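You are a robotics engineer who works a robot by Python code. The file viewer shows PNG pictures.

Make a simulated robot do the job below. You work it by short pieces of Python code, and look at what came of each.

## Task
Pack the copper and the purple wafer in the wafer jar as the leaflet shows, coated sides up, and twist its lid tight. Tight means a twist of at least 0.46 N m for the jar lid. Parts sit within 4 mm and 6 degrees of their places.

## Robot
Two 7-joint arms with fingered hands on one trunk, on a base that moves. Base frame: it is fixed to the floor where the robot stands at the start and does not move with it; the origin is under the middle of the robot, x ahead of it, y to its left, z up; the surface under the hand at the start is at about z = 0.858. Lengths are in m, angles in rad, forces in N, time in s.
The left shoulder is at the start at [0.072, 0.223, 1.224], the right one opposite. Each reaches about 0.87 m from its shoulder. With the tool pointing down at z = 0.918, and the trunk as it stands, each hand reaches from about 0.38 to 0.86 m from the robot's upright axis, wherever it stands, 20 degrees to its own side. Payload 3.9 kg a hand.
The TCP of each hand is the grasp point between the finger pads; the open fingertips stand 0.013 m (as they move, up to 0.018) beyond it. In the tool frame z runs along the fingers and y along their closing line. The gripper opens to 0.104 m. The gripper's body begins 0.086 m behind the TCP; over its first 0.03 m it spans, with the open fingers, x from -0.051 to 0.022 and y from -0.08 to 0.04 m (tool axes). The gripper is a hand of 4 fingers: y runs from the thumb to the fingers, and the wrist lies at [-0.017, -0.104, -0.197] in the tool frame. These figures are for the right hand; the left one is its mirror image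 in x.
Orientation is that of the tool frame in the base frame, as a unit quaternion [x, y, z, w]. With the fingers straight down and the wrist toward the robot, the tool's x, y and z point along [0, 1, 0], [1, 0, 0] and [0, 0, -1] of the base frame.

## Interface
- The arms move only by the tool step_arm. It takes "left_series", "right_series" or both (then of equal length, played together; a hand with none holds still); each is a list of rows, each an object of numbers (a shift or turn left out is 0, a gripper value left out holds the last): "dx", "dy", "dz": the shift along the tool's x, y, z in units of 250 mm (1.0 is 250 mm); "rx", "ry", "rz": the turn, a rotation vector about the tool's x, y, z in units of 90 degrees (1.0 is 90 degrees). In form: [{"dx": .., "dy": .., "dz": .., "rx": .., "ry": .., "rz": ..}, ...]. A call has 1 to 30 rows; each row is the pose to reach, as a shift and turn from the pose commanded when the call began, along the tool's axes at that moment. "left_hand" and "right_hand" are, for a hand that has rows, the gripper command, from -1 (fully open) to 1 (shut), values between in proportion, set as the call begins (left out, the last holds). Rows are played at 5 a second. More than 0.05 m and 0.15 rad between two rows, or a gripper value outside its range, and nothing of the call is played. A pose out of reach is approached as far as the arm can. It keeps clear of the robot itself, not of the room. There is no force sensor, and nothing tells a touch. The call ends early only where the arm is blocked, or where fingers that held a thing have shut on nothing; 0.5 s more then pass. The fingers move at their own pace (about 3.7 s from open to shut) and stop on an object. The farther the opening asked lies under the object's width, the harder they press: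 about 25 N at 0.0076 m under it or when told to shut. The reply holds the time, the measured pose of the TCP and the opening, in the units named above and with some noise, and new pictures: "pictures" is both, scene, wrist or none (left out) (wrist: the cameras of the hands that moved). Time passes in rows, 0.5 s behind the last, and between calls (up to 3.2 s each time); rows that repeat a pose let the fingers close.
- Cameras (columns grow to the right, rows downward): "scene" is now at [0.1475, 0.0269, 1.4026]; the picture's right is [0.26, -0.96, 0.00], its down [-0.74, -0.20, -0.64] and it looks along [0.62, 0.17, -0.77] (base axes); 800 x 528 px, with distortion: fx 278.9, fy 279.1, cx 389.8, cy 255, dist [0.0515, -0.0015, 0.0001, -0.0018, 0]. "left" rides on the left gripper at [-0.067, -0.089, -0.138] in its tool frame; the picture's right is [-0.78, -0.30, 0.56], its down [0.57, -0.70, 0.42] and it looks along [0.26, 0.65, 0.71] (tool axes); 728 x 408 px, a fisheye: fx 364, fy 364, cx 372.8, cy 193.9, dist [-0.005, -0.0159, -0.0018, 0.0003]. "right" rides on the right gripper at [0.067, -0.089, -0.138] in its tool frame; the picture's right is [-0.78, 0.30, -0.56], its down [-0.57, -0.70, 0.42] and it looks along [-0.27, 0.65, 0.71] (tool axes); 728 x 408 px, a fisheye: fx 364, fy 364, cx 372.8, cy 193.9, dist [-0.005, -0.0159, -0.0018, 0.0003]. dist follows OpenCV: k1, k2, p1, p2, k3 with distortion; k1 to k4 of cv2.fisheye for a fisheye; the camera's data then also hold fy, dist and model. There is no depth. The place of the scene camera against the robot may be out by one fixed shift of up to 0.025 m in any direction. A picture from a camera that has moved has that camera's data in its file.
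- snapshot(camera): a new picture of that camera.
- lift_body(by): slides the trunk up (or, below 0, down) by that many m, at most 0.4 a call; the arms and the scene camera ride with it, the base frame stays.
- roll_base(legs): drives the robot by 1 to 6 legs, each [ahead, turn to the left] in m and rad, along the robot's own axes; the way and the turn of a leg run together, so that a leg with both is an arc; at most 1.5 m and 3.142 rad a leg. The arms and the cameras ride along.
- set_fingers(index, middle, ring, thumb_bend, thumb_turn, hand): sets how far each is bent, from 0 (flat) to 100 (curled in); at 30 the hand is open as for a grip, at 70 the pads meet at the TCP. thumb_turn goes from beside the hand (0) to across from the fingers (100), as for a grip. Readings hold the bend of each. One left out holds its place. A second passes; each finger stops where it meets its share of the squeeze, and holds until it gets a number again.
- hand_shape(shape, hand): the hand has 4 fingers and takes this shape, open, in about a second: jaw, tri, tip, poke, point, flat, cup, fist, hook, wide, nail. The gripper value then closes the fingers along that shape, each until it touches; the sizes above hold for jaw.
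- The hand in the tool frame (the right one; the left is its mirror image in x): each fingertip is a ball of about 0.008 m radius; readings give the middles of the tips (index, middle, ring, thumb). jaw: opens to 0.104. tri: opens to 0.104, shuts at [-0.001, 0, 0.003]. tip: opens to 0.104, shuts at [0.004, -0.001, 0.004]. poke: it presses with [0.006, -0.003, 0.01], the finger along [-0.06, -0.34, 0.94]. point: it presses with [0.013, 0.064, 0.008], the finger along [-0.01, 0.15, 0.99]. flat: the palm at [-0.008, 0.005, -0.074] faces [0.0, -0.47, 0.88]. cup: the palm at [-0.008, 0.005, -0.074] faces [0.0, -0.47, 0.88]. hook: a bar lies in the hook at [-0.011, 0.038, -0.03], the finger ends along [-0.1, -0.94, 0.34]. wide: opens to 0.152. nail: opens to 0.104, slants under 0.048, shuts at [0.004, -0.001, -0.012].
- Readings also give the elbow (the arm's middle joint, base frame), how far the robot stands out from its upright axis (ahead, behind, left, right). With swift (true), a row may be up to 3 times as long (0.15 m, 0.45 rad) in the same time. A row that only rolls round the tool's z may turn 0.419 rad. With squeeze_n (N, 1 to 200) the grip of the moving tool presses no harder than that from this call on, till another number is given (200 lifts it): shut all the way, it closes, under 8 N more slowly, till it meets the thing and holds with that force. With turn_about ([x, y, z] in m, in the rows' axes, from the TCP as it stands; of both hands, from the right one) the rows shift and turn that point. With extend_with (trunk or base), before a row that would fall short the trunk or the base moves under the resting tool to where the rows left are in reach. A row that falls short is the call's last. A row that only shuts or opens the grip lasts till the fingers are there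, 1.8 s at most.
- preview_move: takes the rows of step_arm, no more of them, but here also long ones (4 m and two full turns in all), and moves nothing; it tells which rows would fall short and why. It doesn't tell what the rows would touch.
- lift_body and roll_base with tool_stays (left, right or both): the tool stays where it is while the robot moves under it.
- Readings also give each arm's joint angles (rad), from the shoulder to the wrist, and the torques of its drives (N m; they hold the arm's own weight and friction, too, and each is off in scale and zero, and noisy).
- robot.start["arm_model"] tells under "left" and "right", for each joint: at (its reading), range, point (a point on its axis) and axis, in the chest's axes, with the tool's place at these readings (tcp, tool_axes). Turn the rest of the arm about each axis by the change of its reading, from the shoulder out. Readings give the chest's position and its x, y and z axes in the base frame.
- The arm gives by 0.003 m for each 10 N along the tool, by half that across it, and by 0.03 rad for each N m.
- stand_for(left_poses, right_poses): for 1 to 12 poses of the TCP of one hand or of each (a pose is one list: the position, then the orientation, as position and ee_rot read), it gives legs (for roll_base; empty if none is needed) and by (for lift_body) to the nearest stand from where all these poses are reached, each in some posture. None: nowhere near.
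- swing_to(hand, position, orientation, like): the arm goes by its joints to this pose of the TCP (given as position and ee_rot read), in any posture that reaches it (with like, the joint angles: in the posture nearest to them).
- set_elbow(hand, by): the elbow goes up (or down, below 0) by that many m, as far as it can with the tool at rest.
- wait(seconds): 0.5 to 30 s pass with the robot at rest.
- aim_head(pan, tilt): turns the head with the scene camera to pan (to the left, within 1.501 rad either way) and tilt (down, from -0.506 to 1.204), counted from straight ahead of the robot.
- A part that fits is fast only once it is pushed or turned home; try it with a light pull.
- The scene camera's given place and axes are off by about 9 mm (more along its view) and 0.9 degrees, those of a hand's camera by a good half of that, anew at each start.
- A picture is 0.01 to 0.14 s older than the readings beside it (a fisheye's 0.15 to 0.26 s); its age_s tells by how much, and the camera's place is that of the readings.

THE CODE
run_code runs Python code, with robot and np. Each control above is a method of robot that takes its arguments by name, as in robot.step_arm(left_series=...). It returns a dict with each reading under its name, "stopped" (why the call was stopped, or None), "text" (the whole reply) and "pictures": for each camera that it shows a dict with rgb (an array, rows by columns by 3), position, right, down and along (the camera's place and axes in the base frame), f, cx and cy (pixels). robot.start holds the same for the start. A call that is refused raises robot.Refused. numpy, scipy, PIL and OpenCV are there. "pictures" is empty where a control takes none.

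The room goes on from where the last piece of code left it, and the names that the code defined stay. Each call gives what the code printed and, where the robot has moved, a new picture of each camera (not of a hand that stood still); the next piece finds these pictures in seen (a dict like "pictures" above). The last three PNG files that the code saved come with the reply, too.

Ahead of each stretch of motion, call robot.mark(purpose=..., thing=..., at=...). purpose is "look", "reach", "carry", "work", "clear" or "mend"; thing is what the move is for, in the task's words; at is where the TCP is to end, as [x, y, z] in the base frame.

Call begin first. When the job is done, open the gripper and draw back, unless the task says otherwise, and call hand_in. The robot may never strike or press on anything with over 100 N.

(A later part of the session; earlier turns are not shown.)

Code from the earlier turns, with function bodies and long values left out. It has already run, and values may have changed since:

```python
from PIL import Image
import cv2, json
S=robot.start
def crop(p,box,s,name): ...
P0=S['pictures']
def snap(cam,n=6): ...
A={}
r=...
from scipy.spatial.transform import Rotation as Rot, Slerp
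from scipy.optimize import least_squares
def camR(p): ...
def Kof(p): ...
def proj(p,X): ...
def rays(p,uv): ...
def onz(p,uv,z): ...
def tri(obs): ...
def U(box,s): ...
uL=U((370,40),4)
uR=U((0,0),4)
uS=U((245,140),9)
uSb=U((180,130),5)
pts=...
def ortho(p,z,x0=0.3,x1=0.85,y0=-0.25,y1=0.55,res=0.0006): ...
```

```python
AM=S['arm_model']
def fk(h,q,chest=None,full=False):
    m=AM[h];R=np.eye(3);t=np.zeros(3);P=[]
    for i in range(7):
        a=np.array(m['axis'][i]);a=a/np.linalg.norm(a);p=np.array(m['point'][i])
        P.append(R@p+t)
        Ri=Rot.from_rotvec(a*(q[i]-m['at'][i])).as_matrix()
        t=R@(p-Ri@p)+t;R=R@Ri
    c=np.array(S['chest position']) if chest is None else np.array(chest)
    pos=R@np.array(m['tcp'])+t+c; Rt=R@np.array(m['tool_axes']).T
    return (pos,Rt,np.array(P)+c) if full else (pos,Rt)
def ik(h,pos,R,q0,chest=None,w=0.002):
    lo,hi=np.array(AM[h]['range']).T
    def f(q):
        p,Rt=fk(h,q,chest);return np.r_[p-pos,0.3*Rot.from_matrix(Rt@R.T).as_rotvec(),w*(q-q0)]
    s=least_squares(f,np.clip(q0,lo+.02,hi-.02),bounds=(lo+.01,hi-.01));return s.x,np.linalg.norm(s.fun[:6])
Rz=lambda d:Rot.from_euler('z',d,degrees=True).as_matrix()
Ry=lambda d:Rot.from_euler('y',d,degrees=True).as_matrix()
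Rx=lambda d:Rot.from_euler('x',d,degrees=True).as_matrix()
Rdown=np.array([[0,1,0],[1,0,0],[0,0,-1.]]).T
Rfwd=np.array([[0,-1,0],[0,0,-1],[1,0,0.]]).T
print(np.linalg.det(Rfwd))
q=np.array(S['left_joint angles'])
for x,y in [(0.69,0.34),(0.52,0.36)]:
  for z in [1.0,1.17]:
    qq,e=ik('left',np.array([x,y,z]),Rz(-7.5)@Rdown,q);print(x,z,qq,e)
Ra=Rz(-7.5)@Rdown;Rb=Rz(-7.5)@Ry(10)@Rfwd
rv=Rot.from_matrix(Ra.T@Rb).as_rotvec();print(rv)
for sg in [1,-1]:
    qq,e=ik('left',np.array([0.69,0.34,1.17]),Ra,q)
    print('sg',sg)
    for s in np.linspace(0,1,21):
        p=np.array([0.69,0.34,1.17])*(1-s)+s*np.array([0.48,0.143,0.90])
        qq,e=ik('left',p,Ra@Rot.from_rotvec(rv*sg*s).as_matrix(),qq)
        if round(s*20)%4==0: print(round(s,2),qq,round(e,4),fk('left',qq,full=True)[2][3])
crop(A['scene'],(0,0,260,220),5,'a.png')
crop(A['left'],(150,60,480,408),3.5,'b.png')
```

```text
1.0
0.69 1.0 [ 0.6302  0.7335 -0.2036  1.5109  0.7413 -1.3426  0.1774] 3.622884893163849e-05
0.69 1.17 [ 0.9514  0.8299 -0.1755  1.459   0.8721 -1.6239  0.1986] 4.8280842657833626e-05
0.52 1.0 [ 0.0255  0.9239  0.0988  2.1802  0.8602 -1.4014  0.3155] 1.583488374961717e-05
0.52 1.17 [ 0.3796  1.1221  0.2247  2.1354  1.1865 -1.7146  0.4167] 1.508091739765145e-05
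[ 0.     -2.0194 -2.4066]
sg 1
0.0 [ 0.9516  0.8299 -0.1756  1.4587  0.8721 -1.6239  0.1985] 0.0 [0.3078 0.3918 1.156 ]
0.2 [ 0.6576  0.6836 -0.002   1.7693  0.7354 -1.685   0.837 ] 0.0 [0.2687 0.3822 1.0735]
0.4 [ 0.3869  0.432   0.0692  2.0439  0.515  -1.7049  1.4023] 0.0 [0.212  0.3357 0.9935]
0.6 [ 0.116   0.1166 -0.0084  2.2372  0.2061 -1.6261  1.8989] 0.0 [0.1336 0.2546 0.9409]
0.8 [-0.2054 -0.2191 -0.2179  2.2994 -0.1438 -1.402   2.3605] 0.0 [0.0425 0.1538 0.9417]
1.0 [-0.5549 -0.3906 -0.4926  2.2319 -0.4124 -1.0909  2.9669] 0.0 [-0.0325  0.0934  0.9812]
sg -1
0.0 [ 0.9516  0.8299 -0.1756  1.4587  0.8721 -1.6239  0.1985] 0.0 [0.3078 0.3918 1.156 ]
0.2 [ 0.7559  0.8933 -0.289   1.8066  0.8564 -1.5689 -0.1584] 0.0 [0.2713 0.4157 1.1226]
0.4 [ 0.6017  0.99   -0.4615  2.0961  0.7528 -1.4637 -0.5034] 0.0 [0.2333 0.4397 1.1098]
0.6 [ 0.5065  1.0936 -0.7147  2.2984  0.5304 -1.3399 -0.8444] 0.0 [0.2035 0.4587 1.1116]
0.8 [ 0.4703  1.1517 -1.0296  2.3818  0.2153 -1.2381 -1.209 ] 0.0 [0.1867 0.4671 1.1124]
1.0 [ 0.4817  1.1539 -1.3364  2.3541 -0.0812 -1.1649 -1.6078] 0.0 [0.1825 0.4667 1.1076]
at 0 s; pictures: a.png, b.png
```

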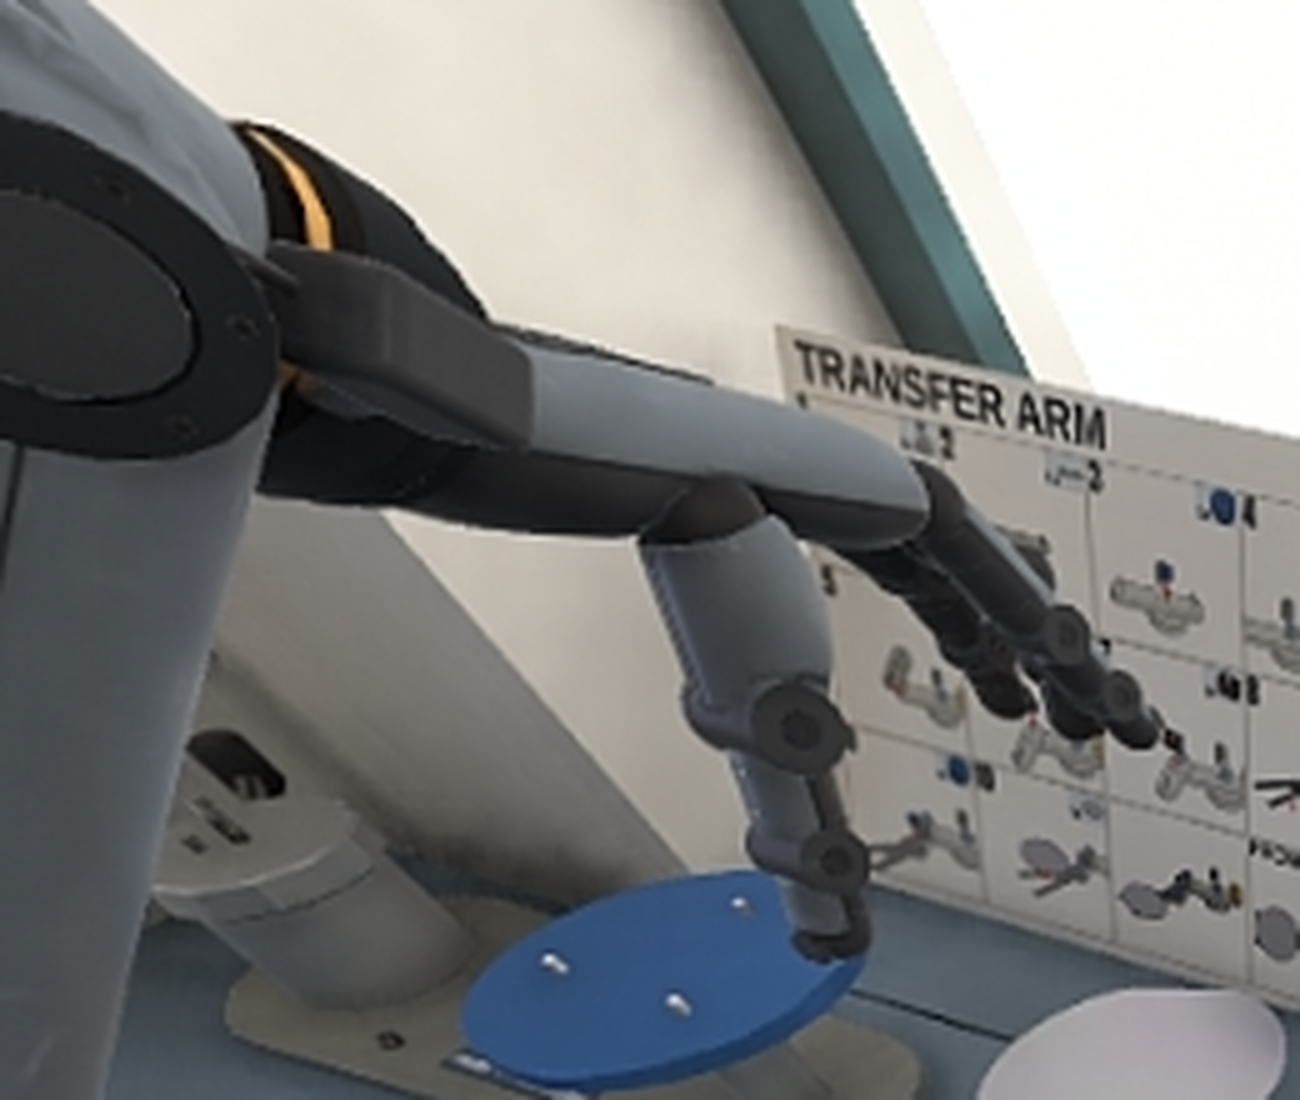

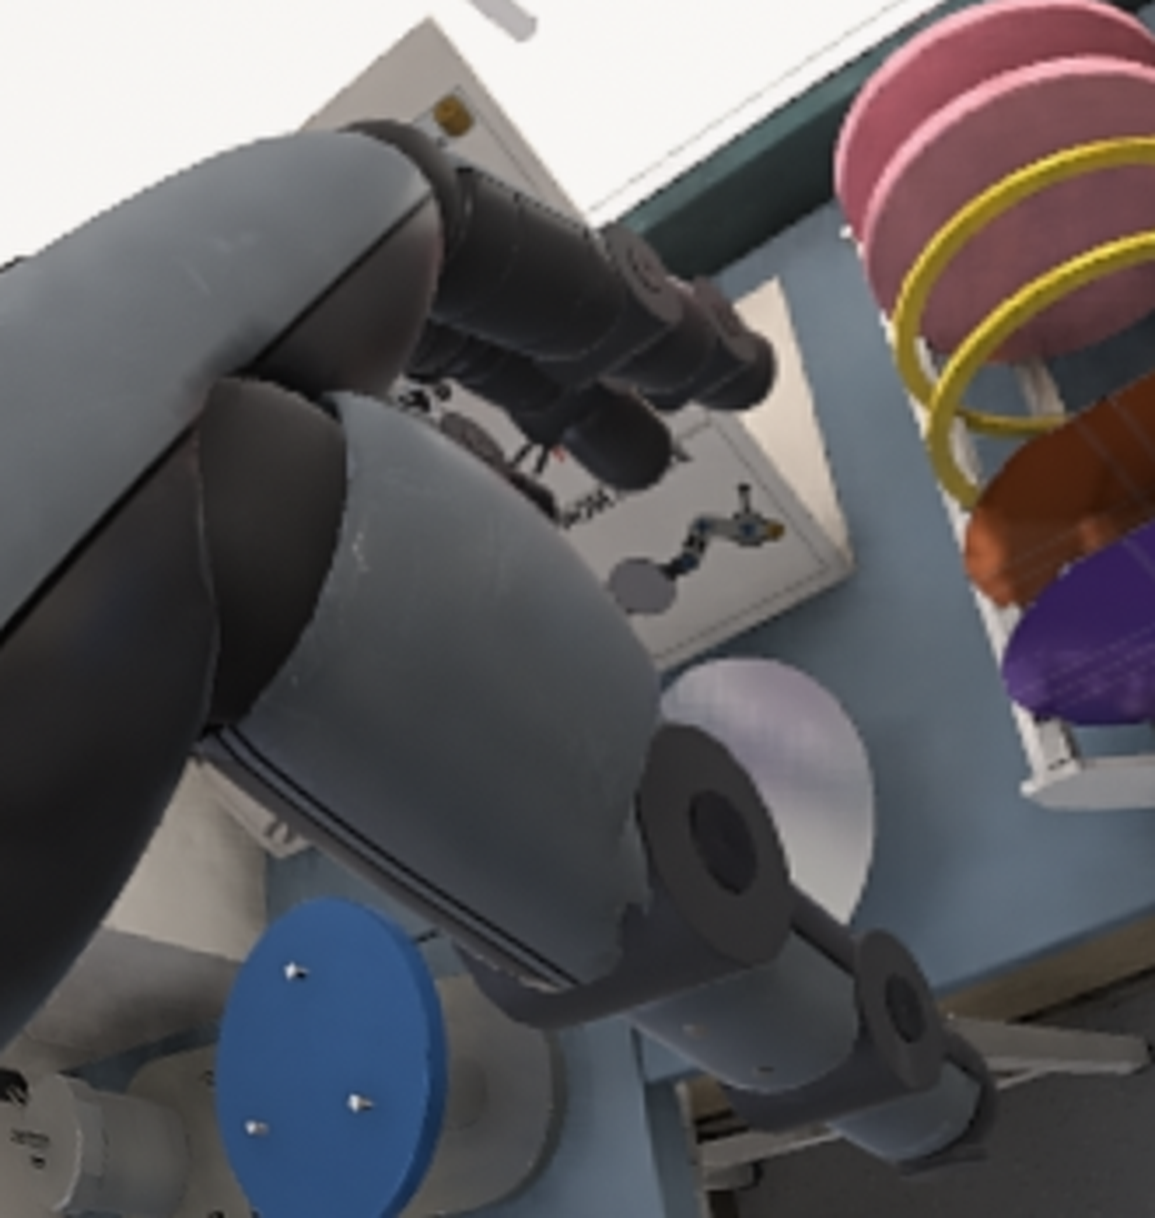

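```python
def vcam(p,target,span=0.25,N=1100,up=(1,0,0.3)):
    # virtual pinhole view from the same place, aimed at target
    a=np.array(target)-p['position'];d=np.linalg.norm(a);a/=d
    r=np.cross(a,up);r/=np.linalg.norm(r);dn=np.cross(a,r)
    f=N*d/span
    v=dict(position=p['position'],right=r,down=dn,along=a,f=f,fy=f,cx=N/2,cy=N/2,dist=np.zeros(5),model='radial')
    jj,ii=np.meshgrid(np.arange(N),np.arange(N))
    X=p['position']+a+np.outer((jj.ravel()-N/2)/f,r)+np.outer((ii.ravel()-N/2)/f,dn)
    uv=proj(p,X).astype(np.float32).reshape(N,N,2)
    v['rgb']=cv2.remap(p['rgb'],uv[...,0],uv[...,1],cv2.INTER_CUBIC);v['map']=uv
    return v
def gam(im,g=0.55): return (255*(im/255.)**g).astype(np.uint8)
VJ={c:vcam(A[c],[0.54,0.135,0.875],0.22) for c in A}
for c,n in zip(['scene','left','right'],'abc'): Image.fromarray(np.clip(VJ[c]['rgb']*2.2,0,255).astype(np.uint8)).save(n+'.png')
```

```text
at 0 s; pictures: a.png, b.png, c.png
```

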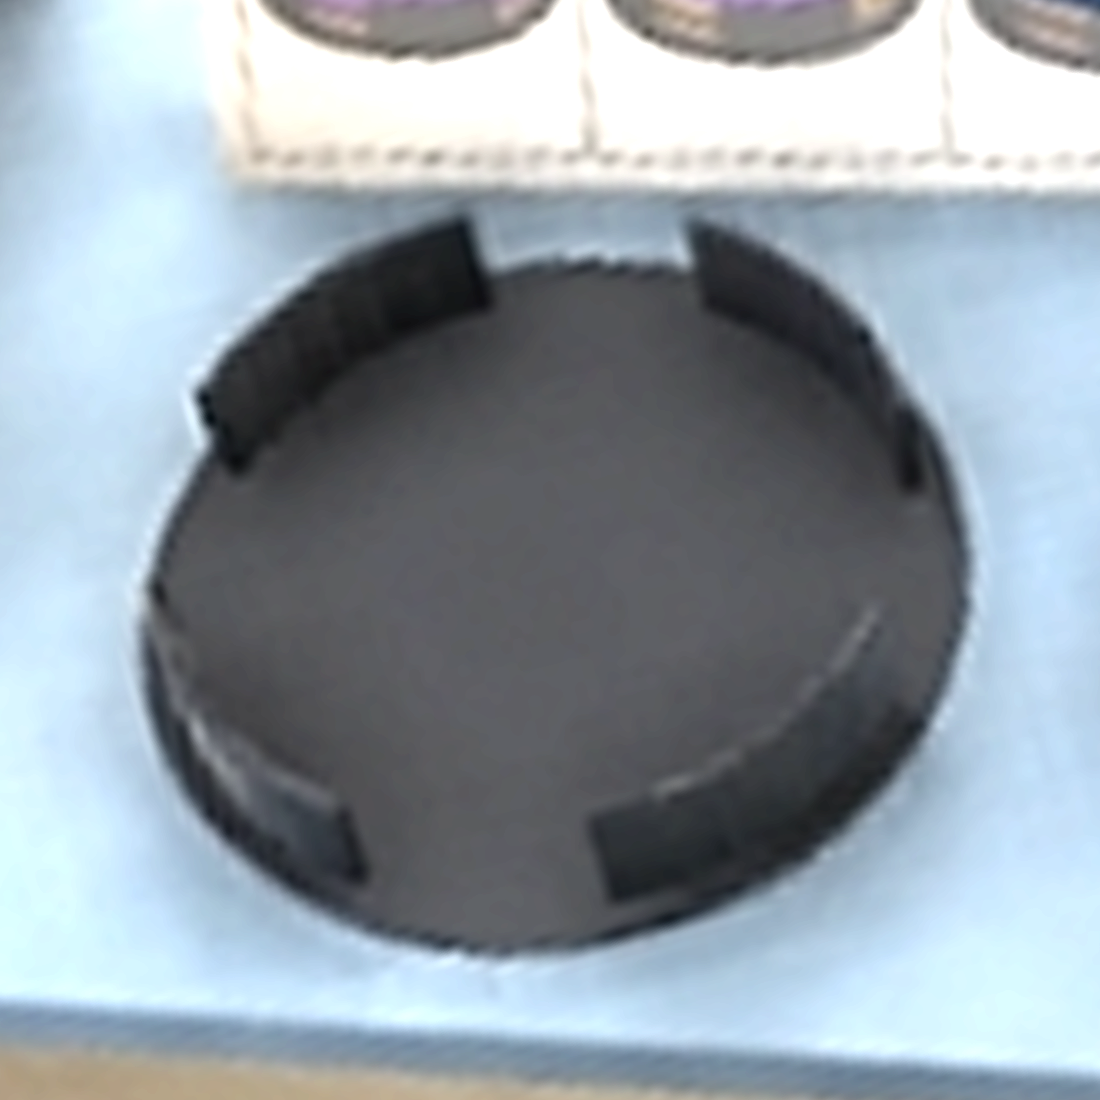

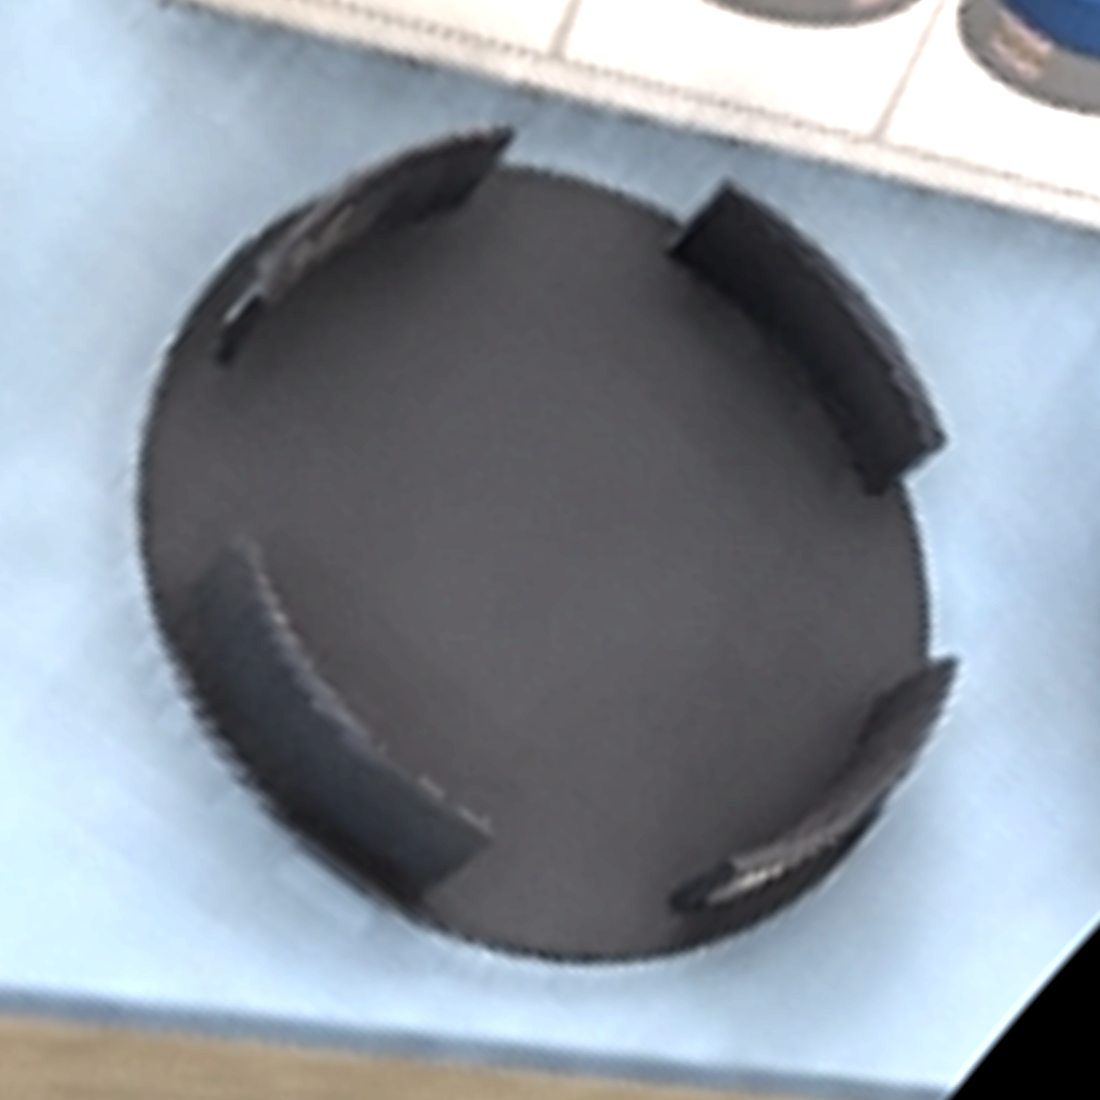

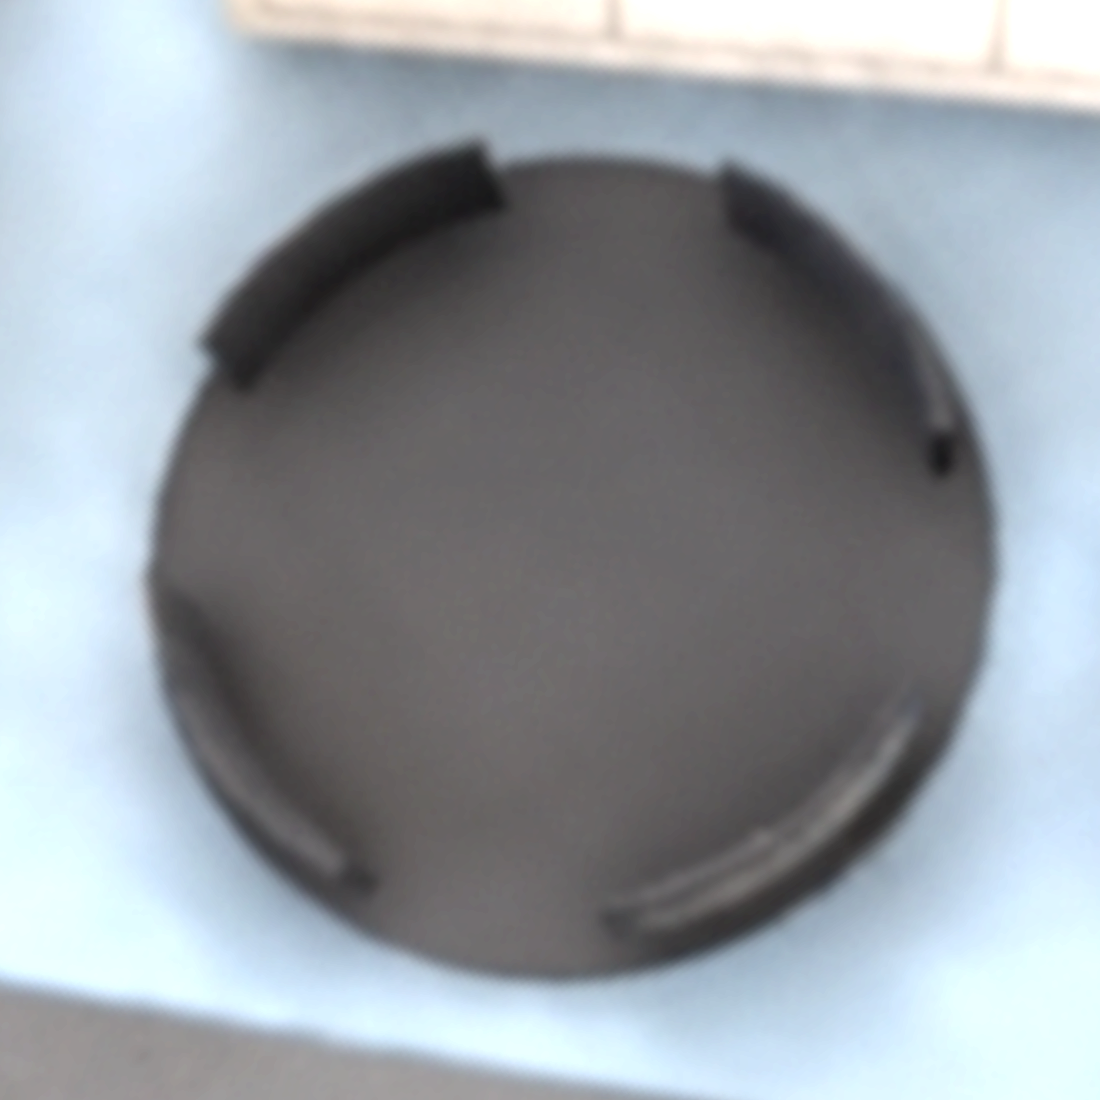

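```python
VR={c:vcam(A[c],[0.615,0.35,0.96],0.32,1200) for c in A}
for c,n in zip(['scene','left','right'],'abc'): Image.fromarray(gam(VR[c]['rgb'],0.8)).save(n+'.png')
```

```text
at 0 s; pictures: a.png, b.png, c.png
```

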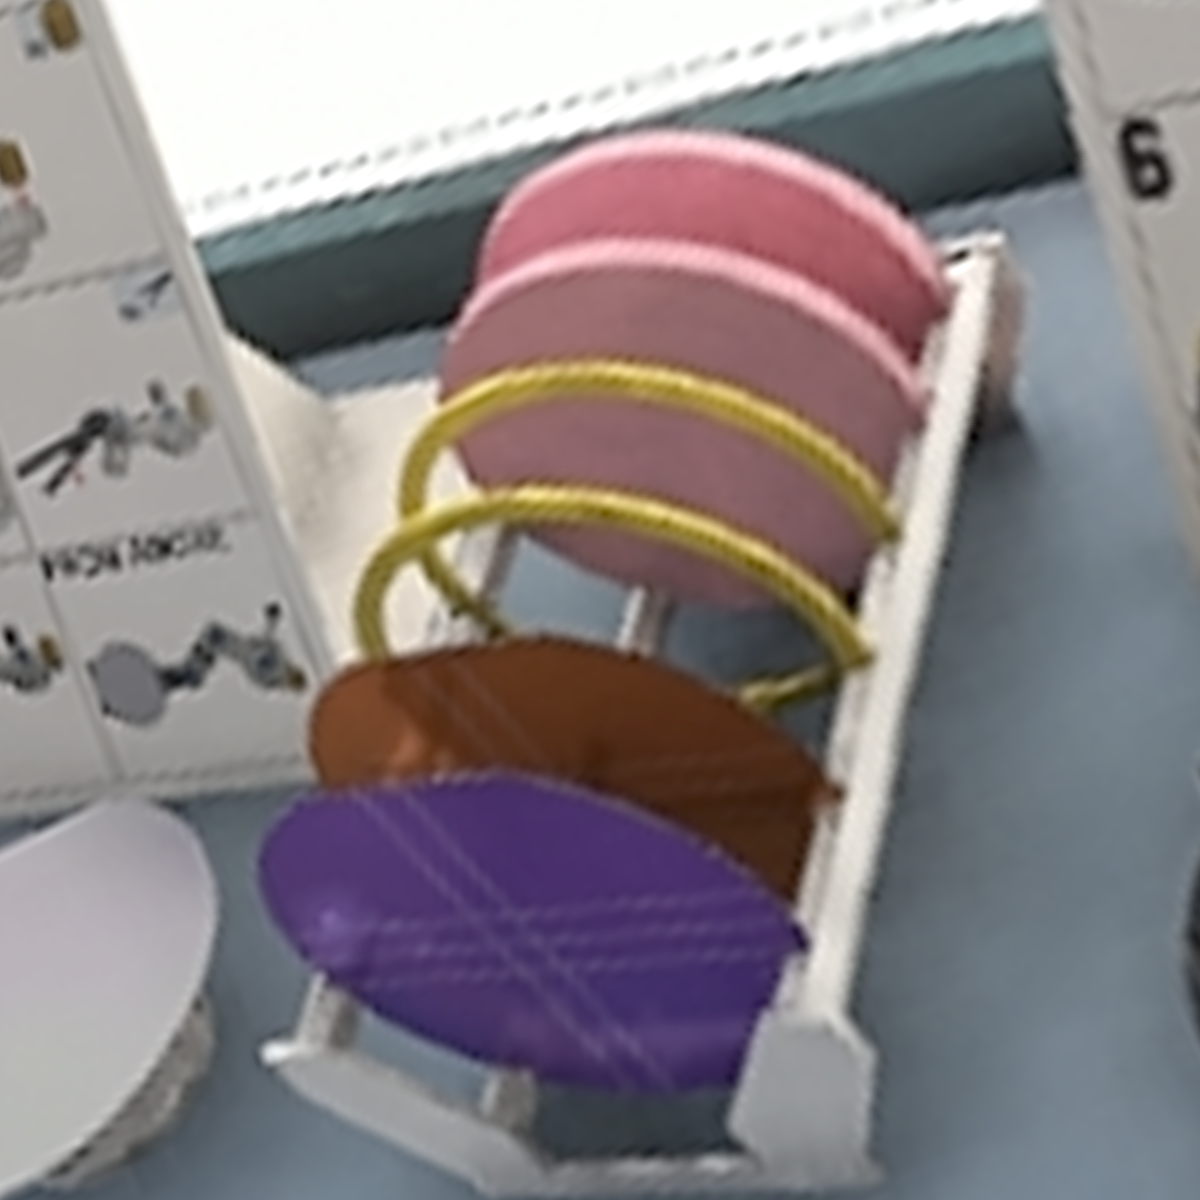

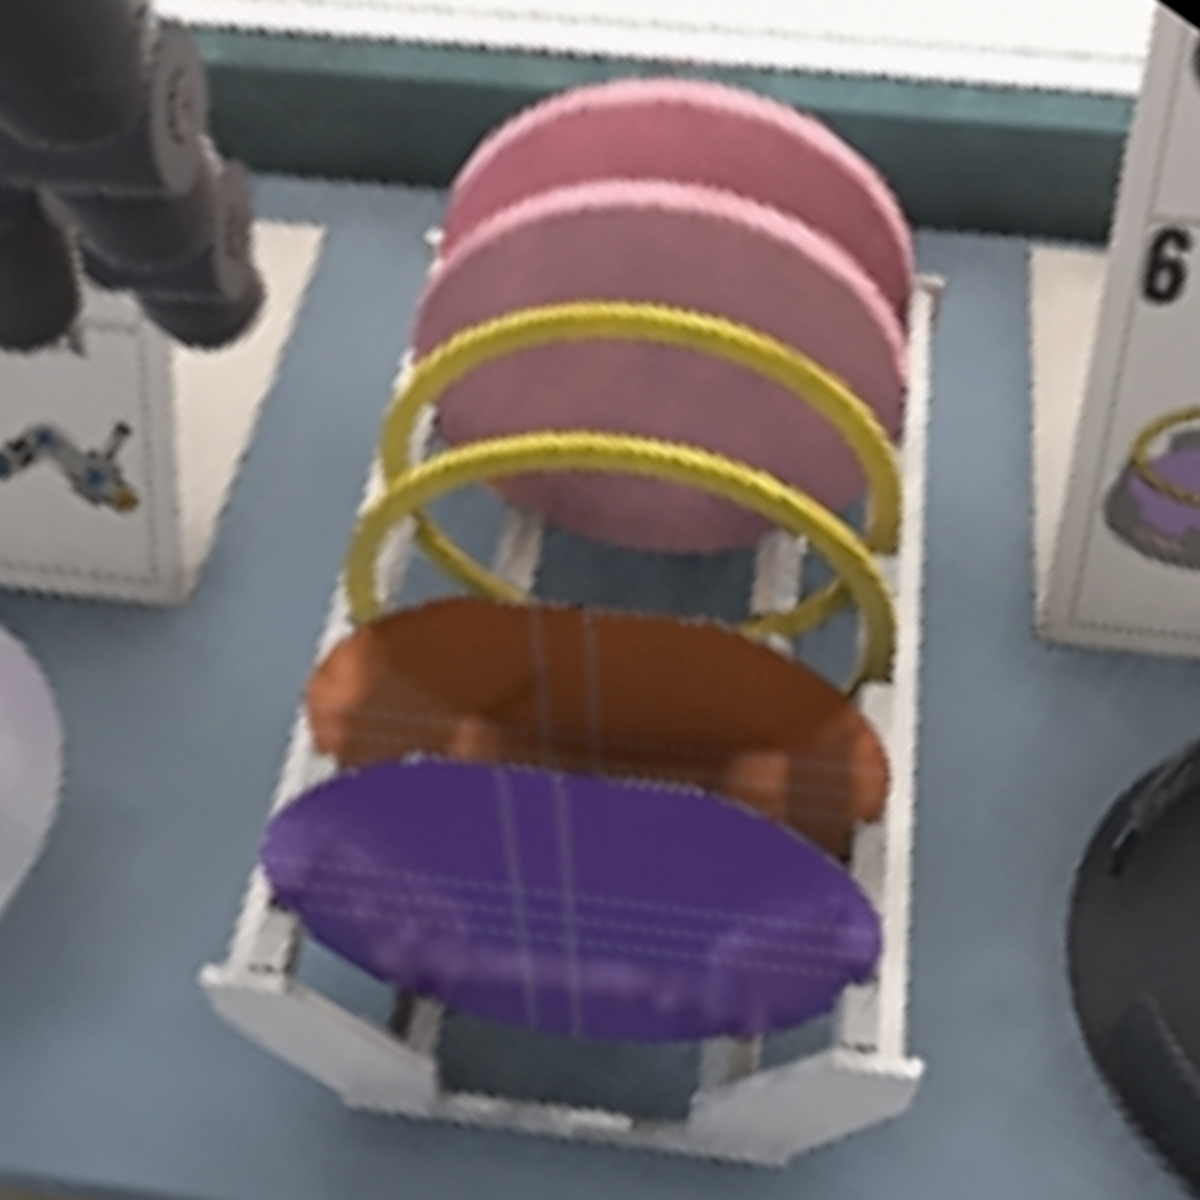

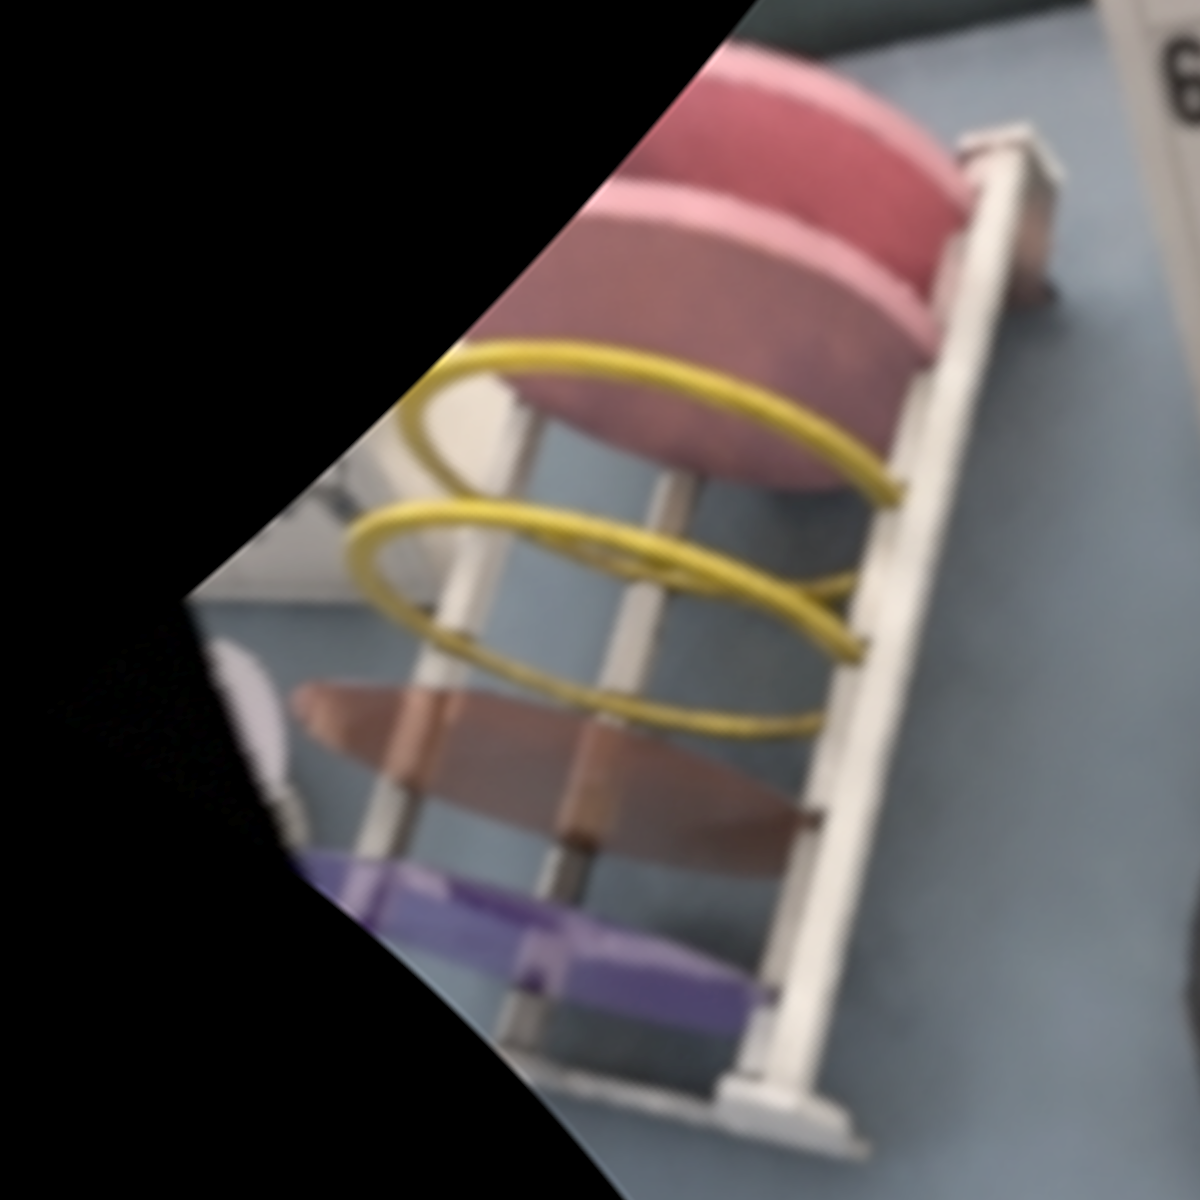

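```python
VIEWS={'s0':('scene',A['scene']),'l0':('left',A['left']),'r0':('right',A['right'])}
OBS=[]
def vuv(V,pts): return np.array([V['map'][int(y),int(x)] for x,y in pts],float)
def add(view,V,name,pts,sig=0.5): OBS.append((view,name,vuv(V,pts) if V is not None else np.array(pts,float),sig))
PRI={}
def par(n,v,s): PRI[n]=(np.atleast_1d(np.array(v,float)),np.atleast_1d(np.array(s,float))*np.ones(np.size(v)))
for c in ['left','right']: par('cam_'+c,np.zeros(6),[.006]*3+[.003,.003,.004])
par('cam_scene',np.zeros(6),[.01]*3+[.012]*3)
par('zt',0.858,0.002)
par('jar',[0.545,0.135,-0.12],[.02,.02,.2])
par('jg',[0.004,0.086,0.077,0.080,0.028,np.radians(26)],[.002,.01,.01,.01,.02,.1]) # floor,Rb,Ri,Ro,top,half wall
par('rack',[0.53,0.36,-0.12,0.043],[.03,.03,.1,.01])
NAMES=['purple','copper','ring1','ring2','pad1','pad2']
for n in NAMES: par(n,[0,0,0,0,0],[.002,.0007,.0015,.03,.01])
par('zc',0.945,.03);par('Rw',0.075,.0005);par('Rr',0.072,.004);par('Rp',0.075,.002);par('tp',0.007,.004)
par('edge',[0.44,-0.11],[.03,.1])
X={k:v[0].copy() for k,v in PRI.items()}
def corr(p,c):
    q=dict(p);R=camR(p);R2=R@Rot.from_rotvec(c[:3]).as_matrix();q['position']=p['position']+R@c[3:]
    q['right'],q['down'],q['along']=R2.T;return q
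def view(X,v):
    c,p=VIEWS[v];return corr(p,X['cam_'+c]+X.get('v_'+v,0))
TH=np.linspace(0,2*np.pi,145)
def circ(c,R,r): return c+r*(np.outer(np.cos(TH),R[:,0])+np.outer(np.sin(TH),R[:,1]))
def disc(X,n):
    i=NAMES.index(n);r=X['rack'];d=X[n];Rk=Rz(np.degrees(r[2]))
    c=np.array([r[0],r[1],X['zc'][0]])+Rk@np.array([i*r[3]+d[0],d[1],d[2]])
    R=Rk@Rz(np.degrees(d[4]))@Ry(np.degrees(d[3]))
    return c,np.c_[R[:,1],R[:,2],R[:,0]]   # left, up, back normal
def curve(X,name):
    t=name.split(':');I=np.eye(3);zt=X['zt'][0]
    if t[0].startswith('jar'):
        j=X[t[0]];fl,Rb,Ri,Ro,top,hw=X['jg']
        rr={'b':Rb,'i':Ri,'o':Ro,'m':(Ri+Ro)/2}[t[1][0]];z=zt+{'0':0,'f':fl,'t':top}[t[1][1]]
        if len(t)==2: return circ(np.array([j[0],j[1],z]),I,rr)
        k=int(t[2]);a=j[2]+np.pi/4+(k//2)*np.pi/2+(hw if k%2 else -hw)
        return np.array([[j[0]+rr*np.cos(a),j[1]+rr*np.sin(a),z]])
    if t[0] in NAMES:
        c,R=disc(X,t[0])
        if t[0][:3]=='pad': return circ(c+R[:,2]*X['tp'][0]*(-.5 if t[1]=='f' else .5),R,X['Rp'][0])
        return circ(c,R,X['Rr'][0] if t[0][:4]=='ring' else X['Rw'][0])
    if t[0]=='edge':
        y=np.linspace(-0.2,0.6,81);return np.c_[X['edge'][0]-(y-0.14)*np.tan(X['edge'][1]),y,y*0+zt]
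    if t[0]=='pt': return X[name][None]
    return EXTRA[t[0]](X,t)
EXTRA={}
def cdist(P,uv):
    a=P[:-1];d=P[1:]-a;L=(d*d).sum(1)+1e-12
    w=uv[:,None]-a[None];s=np.clip((w*d).sum(2)/L,0,1);e=w-s[...,None]*d;D=(e*e).sum(2);k=D.argmin(1);i=np.arange(len(uv))
    return np.sqrt(D[i,k])*np.sign(d[k,0]*w[i,k,1]-d[k,1]*w[i,k,0])
def resid(X,obs):
    vs={};out=[]
    for v,n,uv,sg in obs:
        if v not in vs: vs[v]=view(X,v)
        P=proj(vs[v],curve(X,n))
        out.append(((P-uv).ravel() if len(P)==1 else cdist(P,uv))/sg)
    return out
def solve(keys=None,obs=None,show=True):
    keys=keys or list(PRI);obs=obs or OBS
    for k in keys: X.setdefault(k,PRI[k][0].copy())
    idx=np.cumsum([0]+[len(X[k]) for k in keys]);m=np.concatenate([PRI[k][0] for k in keys]);sd=np.concatenate([PRI[k][1] for k in keys])
    def un(z):
        Y=dict(X);x=m+z*sd
        for i,k in enumerate(keys): Y[k]=x[idx[i]:idx[i+1]]
        return Y
    f=lambda z:np.concatenate(resid(un(z),obs)+[z])
    s=least_squares(f,(np.concatenate([X[k] for k in keys])-m)/sd,loss='soft_l1',f_scale=2,max_nfev=25)
    X.update(un(s.x));C=np.sqrt(np.diag(np.linalg.inv(s.jac.T@s.jac)))*sd
    if show:
        for i,k in enumerate(keys):
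            if show is True and k[:2] in('v_','pt'): continue
            print(k,X[k],'+-',C[idx[i]:idx[i+1]])
        r=resid(X,obs);print('rms',np.sqrt(np.mean(np.concatenate(r)**2)))
        for o,e in zip(obs,r):
            if np.sqrt(np.mean(e**2))>2: print('  bad',o[0],o[1],(e*o[3]).round(1)[:10])
V=VJ['scene']
add('s0',V,'jar:b0',[(143,670),(175,785),(260,875),(400,940),(520,955),(680,922),(830,835),(930,725)])
add('s0',V,'jar:bf',[(968,560),(945,460),(660,264),(590,260),(520,267),(190,480),(160,550)])
for k,c,pt in [(0,'ot',(468,212)),(0,'if',(494,306)),(1,'ot',(193,397)),(1,'if',(240,474)),(7,'ot',(689,217)),(7,'if',(703,306)),(6,'mf',(912,490)),(3,'it',(348,803)),(3,'of',(362,886)),(4,'it',(586,820)),(4,'of',(612,902)),(5,'it',(878,606))]: add('s0',V,'jar:%s:%d'%(c,k),[pt],0.7)
add('s0',V,'edge',[(20,1003),(400,1028),(800,1053),(1080,1070)],0.8)
V=VJ['left']
add('l0',V,'jar:b0',[(140,520),(165,640),(230,765),(330,870),(450,937),(560,962)])
add('l0',V,'jar:bf',[(929,620),(915,520),(660,208),(600,180),(540,167),(230,260),(780,910)])
for k,c,pt in [(0,'ot',(515,126)),(1,'mf',(224,362)),(7,'ot',(728,178)),(7,'if',(667,252)),(6,'ot',(948,441)),(6,'if',(868,494)),(5,'ot',(959,657)),(4,'mf',(673,905)),(3,'it',(497,832)),(2,'it',(247,535))]: add('l0',V,'jar:%s:%d'%(c,k),[pt],0.7)
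add('l0',V,'edge',[(20,987),(400,1022),(900,1070)],0.8)
V=VJ['right']
add('r0',V,'jar:b0',[(290,885),(420,957),(550,981),(700,955),(830,882),(950,730)])
add('r0',V,'jar:bf',[(995,540),(975,430),(680,165),(590,153),(520,158),(190,410),(158,500)])
for k,c,pt in [(0,'ot',(484,138)),(0,'if',(507,208)),(1,'ot',(199,345)),(1,'if',(245,392)),(7,'ot',(727,157)),(6,'mf',(940,476)),(4,'it',(600,912))]: add('r0',V,'jar:%s:%d'%(c,k),[pt],0.8)
add('r0',V,'edge',[(20,980),(400,1038),(720,1088)],0.8)
V=VR['scene']
add('s0',V,'purple',[(290,805),(259,865),(290,945),(380,1020),(470,1062),(600,1090),(700,1090),(790,915),(700,840),(600,790)])
add('s0',V,'copper',[(340,672),(309,725),(320,775),(620,648),(720,688),(800,750)])
add('s0',V,'ring1',[(370,630),(380,570),(440,522),(560,502),(680,525),(780,578),(840,635)],.6)
add('s0',V,'ring2',[(450,585),(412,495),(440,428),(520,385),(600,378),(720,398),(820,452),(880,515),(790,688)],.6)
add('s0',V,'pad1:b',[(480,290),(550,250),(640,237),(750,257),(850,312),(900,360)])
add('s0',V,'pad1:f',[(550,275),(640,263),(750,283),(850,340),(560,560),(620,588),(730,607),(460,460)])
add('s0',V,'pad2:b',[(510,195),(580,147),(680,129),(780,150),(870,200),(925,255)])
add('s0',V,'pad2:f',[(580,170),(680,155),(780,176),(870,228)])
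V=VR['left']
add('l0',V,'purple',[(350,772),(290,808),(262,860),(320,942),(450,1010),(560,1036),(660,1043),(800,1025),(881,940),(840,870),(770,820)])
add('l0',V,'copper',[(410,607),(350,637),(307,700),(800,665),(860,715),(888,780)])
add('l0',V,'ring1',[(362,600),(372,525),(450,467),(570,447),(690,465),(800,515),(865,590),(880,650)],.6)
add('l0',V,'ring2',[(470,572),(397,450),(425,380),(500,335),(610,318),(720,338),(820,395),(882,490),(810,612)],.6)
add('l0',V,'pad1:b',[(450,255),(530,200),(640,179),(750,200),(840,255),(890,325)])
add('l0',V,'pad1:f',[(530,222),(640,203),(750,224),(840,282),(580,535),(680,552),(740,546),(840,505),(440,440)])
add('l0',V,'pad2:b',[(475,160),(560,98),(670,78),(780,102),(865,165)])
add('l0',V,'pad2:f',[(560,118),(670,100),(780,124),(865,190)])
V=VR['right']
add('r0',V,'purple',[(420,950),(580,1002),(700,1028),(700,962),(340,852)],.8)
add('r0',V,'copper',[(292,700),(350,757),(480,812),(640,858),(750,875),(750,780),(660,737),(350,681)],.7)
add('r0',V,'ring1',[(360,550),(400,520),(480,513),(600,535),(720,572),(820,625),(400,610),(520,675),(660,718),(780,727)],.7)
add('r0',V,'ring2',[(412,410),(470,362),(550,355),(660,372),(780,415),(870,475),(450,475),(820,590)],.7)
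add('r0',V,'pad1:b',[(630,178),(720,190),(820,232),(900,290)],.7)
add('r0',V,'pad1:f',[(600,216),(700,225),(800,262),(890,322),(580,435),(660,468),(790,490)],.7)
add('r0',V,'pad2:b',[(750,42),(820,65),(890,108),(945,158)],.7)
add('r0',V,'pad2:f',[(720,78),(800,98),(880,142),(940,192)],.7)
def addpt(name,init,lst,sig=0.8):
    par('pt:'+name,init,0.05)
    for v,V,pt in lst: add(v,V,'pt:'+name,[pt],sig)
addpt('rFL',[.51,.44,.93],[('s0',VR['scene'],(265,1050)),('l0',VR['left'],(205,973))])
addpt('rFoot',[.49,.31,.86],[('s0',VR['scene'],(884,1180)),('l0',VR['left'],(785,1163)),('r0',VR['right'],(870,1155))],1.2)
addpt('leaf1',[.66,.13,.865],[('s0',VJ['scene'],(590,155)),('l0',VJ['left'],(556,60)),('r0',VJ['right'],(615,38))])
addpt('leaf2',[.65,.05,.865],[('s0',VJ['scene'],(948,158)),('l0',VJ['left'],(878,140)),('r0',VJ['right'],(996,72))])
import time;t0=time.time();solve(show=2);print(time.time()-t0)
for n in NAMES: print(n,disc(X,n)[0],disc(X,n)[0]+0.075*disc(X,n)[1][:,1])
```

```text
cam_left [-0.0119  0.0002 -0.0017 -0.0011  0.0018  0.0003] +- [0.0042 0.0038 0.0038 0.0025 0.0023 0.0025]
cam_right [-0.0052  0.0003 -0.0033  0.0018  0.0001  0.0022] +- [0.0045 0.0043 0.0042 0.0025 0.0023 0.0025]
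cam_scene [-0.0048  0.0111  0.016  -0.0001 -0.0039 -0.0198] +- [0.0048 0.0057 0.0042 0.0041 0.0037 0.0037]
zt [0.8576] +- [0.0018]
jar [ 0.5445  0.1312 -0.1283] +- [0.003  0.0027 0.0053]
jg [0.0035 0.0877 0.078  0.0796 0.0325 0.4684] +- [0.0011 0.0005 0.0006 0.0007 0.001  0.0032]
rack [ 0.5245  0.362  -0.1288  0.0442] +- [0.0032 0.0027 0.0056 0.0006]
purple [-0.0001 -0.0003 -0.0004  0.0113 -0.0012] +- [0.0015 0.0005 0.001  0.0053 0.005 ]
copper [-0.0003 -0.0002 -0.0005 -0.015  -0.0023] +- [0.0011 0.0004 0.0009 0.0072 0.0056]
ring1 [-0.0001  0.0003 -0.     -0.001  -0.0027] +- [0.0009 0.0004 0.0009 0.0073 0.0061]
ring2 [ 0.0008  0.0001 -0.0007 -0.0065 -0.0079] +- [0.001  0.0005 0.0009 0.0077 0.0065]
pad1 [0.0001 0.0002 0.0004 0.0219 0.0027] +- [0.0012 0.0005 0.0009 0.0073 0.0059]
pad2 [-0.0004 -0.0002  0.0012  0.0223  0.004 ] +- [0.0016 0.0005 0.0011 0.0173 0.0091]
zc [0.9456] +- [0.0021]
Rw [0.0747] +- [0.0004]
Rr [0.0709] +- [0.0005]
Rp [0.073] +- [0.0005]
tp [0.0106] +- [0.0004]
edge [ 0.4417 -0.1189] +- [0.0029 0.0074]
pt:rFL [0.5136 0.4497 0.9379] +- [0.0036 0.0033 0.0046]
pt:rFoot [0.4944 0.3042 0.8552] +- [0.0033 0.003  0.004 ]
pt:leaf1 [0.6552 0.1229 0.8696] +- [0.0036 0.003  0.0033]
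pt:leaf2 [0.6449 0.0426 0.8692] +- [0.0037 0.0031 0.0035]
rms 0.49460420322742366
7.778191804885864
purple [0.5244 0.3617 0.9453] [0.5252 0.3616 1.0203]
copper [0.568  0.3562 0.9451] [0.5668 0.3564 1.0201]
ring1 [0.6121 0.351  0.9456] [0.6121 0.351  1.0206]
ring2 [0.6568 0.345  0.9449] [0.6563 0.3451 1.0199]
pad1 [0.7    0.3395 0.946 ] [0.7016 0.3393 1.021 ]
pad2 [0.7432 0.3335 0.9468] [0.7449 0.3333 1.0218]
at 0 s; pictures: none, as the robot has not moved
```

```python
from scipy.interpolate import PchipInterpolator
from scipy.ndimage import gaussian_filter1d
CMD={h:(np.array(S[h+'_position']),Rot.from_quat(S[h+'_ee_rot']).as_matrix()) for h in ['left','right']}
CMD['left']=(np.array([0.4455,0.4106,1.1705]),Rdown.copy());CMD['right']=(np.array([0.505,-0.004,1.165]),Rdown.copy())
LAST=dict(S)
def meas(h,r=None):
    r=r or LAST;return np.array(r[h+'_position']),Rot.from_quat(r[h+'_ee_rot']).as_matrix()
def rows_of(h,poses):
    p0,R0=CMD[h];o=[]
    for p,R in poses:
        d=R0.T@(p-p0)/0.25;w=Rot.from_matrix(R0.T@R).as_rotvec()/(np.pi/2)
        o.append(dict(zip(['dx','dy','dz','rx','ry','rz'],map(float,np.r_[d,w]))))
    return o
def timed(P,Rs,v=0.04,w=0.14,ramp=3,rin=None,rout=None):
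    P=np.array(P);Rr=Rot.from_matrix(np.array(Rs))
    m=np.maximum(np.linalg.norm(np.diff(P,axis=0),axis=1)/v,(Rr[:-1].inv()*Rr[1:]).magnitude()/w)+1e-9
    c=np.r_[0,np.cumsum(m)];L=c[-1];n=1;rin=ramp if rin is None else rin;rout=ramp if rout is None else rout
    while True:
        k=np.arange(n);sp=np.minimum(1,np.minimum((k+1)/rin,(n-k)/rout))
        if sp.sum()>=L: break
        n+=1
    s=np.minimum(np.cumsum(sp)/sp.sum()*L,L);sl=Slerp(c,Rr)(s).as_matrix()
    return [(np.array([np.interp(x,c,P[:,i]) for i in range(3)]),sl[j]) for j,x in enumerate(s)]
def via(h,wps,smooth=0.25,start=None,**kw):
    wps=[start or CMD[h]]+list(wps);wps=[(np.array(p,float),R) for p,R in wps]
    n=len(wps)-1;t=np.linspace(-0.8,n+0.8,int(60*(n+1.6)));tc=np.clip(t,0,n)
    P=np.array([np.interp(tc,np.arange(n+1),[w[0][i] for w in wps]) for i in range(3)]).T
    Q=Slerp(np.arange(n+1),Rot.from_matrix([w[1] for w in wps]))(tc).as_quat()
    for i in range(1,len(Q)):
        if Q[i]@Q[i-1]<0: Q[i]*=-1
    if n>1 and smooth: P=gaussian_filter1d(P,60*smooth,axis=0,mode='nearest',truncate=3);Q=gaussian_filter1d(Q,60*smooth,axis=0,mode='nearest',truncate=3)
    return timed(P,Rot.from_quat(Q).as_matrix(),**kw)
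def rep(r,hs):
    print('t',r['clock'],'stopped',r['stopped'],'chest',r['chest position'],'base',r['robot x, y, heading'])
    for h in hs:
        p,R=meas(h,r);print(h,p,'err mm',((p-CMD[h][0])*1e3).round(1),'rot err deg',np.degrees(Rot.from_matrix(R@CMD[h][1].T).as_rotvec()).round(2),'gap',r[h+'_finger_gap'],r[h+'_bend'])
        print('  tips',r[h+'_fingertips']);print('  q',r[h+'_joint angles'],'tq',r[h+'_joint torques'],'elbow',r[h+'_elbow'])
def play(left=None,right=None,gl=None,gr=None,quiet=False,**kw):
    global LAST
    Z={h:list(x) for h,x in [('left',left),('right',right)] if x}
    n=max(len(x) for x in Z.values())
    for x in Z.values(): x+= [x[-1]]*(n-len(x))
    for a in range(0,n,30):
        args={h+'_series':rows_of(h,x[a:a+30]) for h,x in Z.items()}
        if a==0 and gl is not None: args['left_hand']=float(gl)
        if a==0 and gr is not None: args['right_hand']=float(gr)
        r=robot.step_arm(**args,**kw);LAST=r
        for h,x in Z.items(): CMD[h]=x[a:a+30][-1]
        if r['stopped'] or 'short' in r['text']:
            print(r['text']);rep(r,Z);raise RuntimeError('stopped')
    if not quiet: rep(r,Z)
    return r
G=lambda gap:1-2*gap/0.104
YAW=np.degrees(X['rack'][2]);Rpick=Rz(YAW)@Rdown
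c,Rd=disc(X,'pad1');top=c+0.073*Rd[:,1]
tgt=top+[0,0,0.04]
path=via('left',[([0.65,0.35,1.14],Rpick),(tgt,Rpick)],v=0.03)
print(len(path),robot.preview_move(left_series=rows_of('left',path))['text'])
robot.mark(purpose='reach',thing='pink pad',at=list(map(float,top)))
r=robot.hand_shape(shape='tri',hand='left');print(r['text'])
r=play(left=path,gl=G(0.028))
```

```text
13 every row is in reach
left fingertips at the last pose, as now bent (base frame): [[0.759, 0.319, 1.056], [0.763, 0.342, 1.055], [0.766, 0.366, 1.059], [0.642, 0.347, 1.058]]
clock: 0.9
left_position: [0.4458, 0.4111, 1.1709]
left_ee_rot: [0.708, 0.707, 0.001, 0.0]
left_finger_gap: 0.1039
left_shape: tri
left_bend: [30.0, 30.0, 92.0, 30.0, 98.0]
left_fingertips: [[-0.0123, 0.0587, 0.0025], [0.0109, 0.0601, 0.0033], [0.0302, -0.0077, -0.0493], [-0.0005, -0.0602, 0.0009]]
left_joint angles: [0.08, 1.087, 0.583, 2.293, 1.225, -1.81, 0.433]
left_joint torques: [9.09, 9.57, 4.29, 0.68, -0.63, 0.63, 0.1]
left_elbow: [0.1122, 0.4824, 1.1053]
right_position: [0.5053, -0.0038, 1.1652]
right_ee_rot: [0.707, 0.707, 0.0, 0.0]
right_finger_gap: 0.1038
right_shape: jaw
right_bend: [30.0, 30.0, 30.0, 30.0, 98.0]
right_fingertips: [[0.0125, 0.0599, 0.0035], [-0.0113, 0.06, 0.0042], [-0.0347, 0.0588, -0.0002], [0.0001, -0.0598, 0.0015]]
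right_joint angles: [1.545, 0.904, -0.965, 1.862, -1.95, 1.656, -1.925]
right_joint torques: [16.2, 3.59, 8.92, -1.89, 0.07, -0.3, 0.1]
right_elbow: [0.3438, -0.3524, 1.2965]
trunk travel left (down, up): [-0.677, 0.263]
robot x, y, heading: [-0.003, -0.0033, -0.0]
stands out: [0.583, 0.235, 0.562, 0.419]
chest position: [-0.0011, -0.0002, 1.2227]
chest axes: [[1.0, 0.0, -0.0001], [0.0, 1.0, -0.0001], [0.0001, 0.0001, 1.0]]
head pan, tilt: [0.269, 0.876]
t 4.0 stopped None chest [-0.0011, -0.0002, 1.2232] base [-0.003, -0.0033, -0.0]
left [0.7025 0.341  1.0593] err mm [0.9 1.7 0.3] rot err deg [ 0.16 -0.01 -0.08] gap 0.0283 [59.0, 60.0, 95.0, 59.0, 100.0]
  tips [[-0.0095, 0.0217, 0.0042], [0.0115, 0.0217, 0.0032], [0.0295, -0.0065, -0.0541], [0.0006, -0.0229, 0.0018]]
  q [0.794, 0.944, -0.401, 1.497, 0.962, -1.311, 0.286] tq [19.61, 7.45, 5.88, 3.02, -0.79, 0.7, 0.13] elbow [0.2739, 0.4235, 1.138]
at 4 s; pictures: scene, left
```

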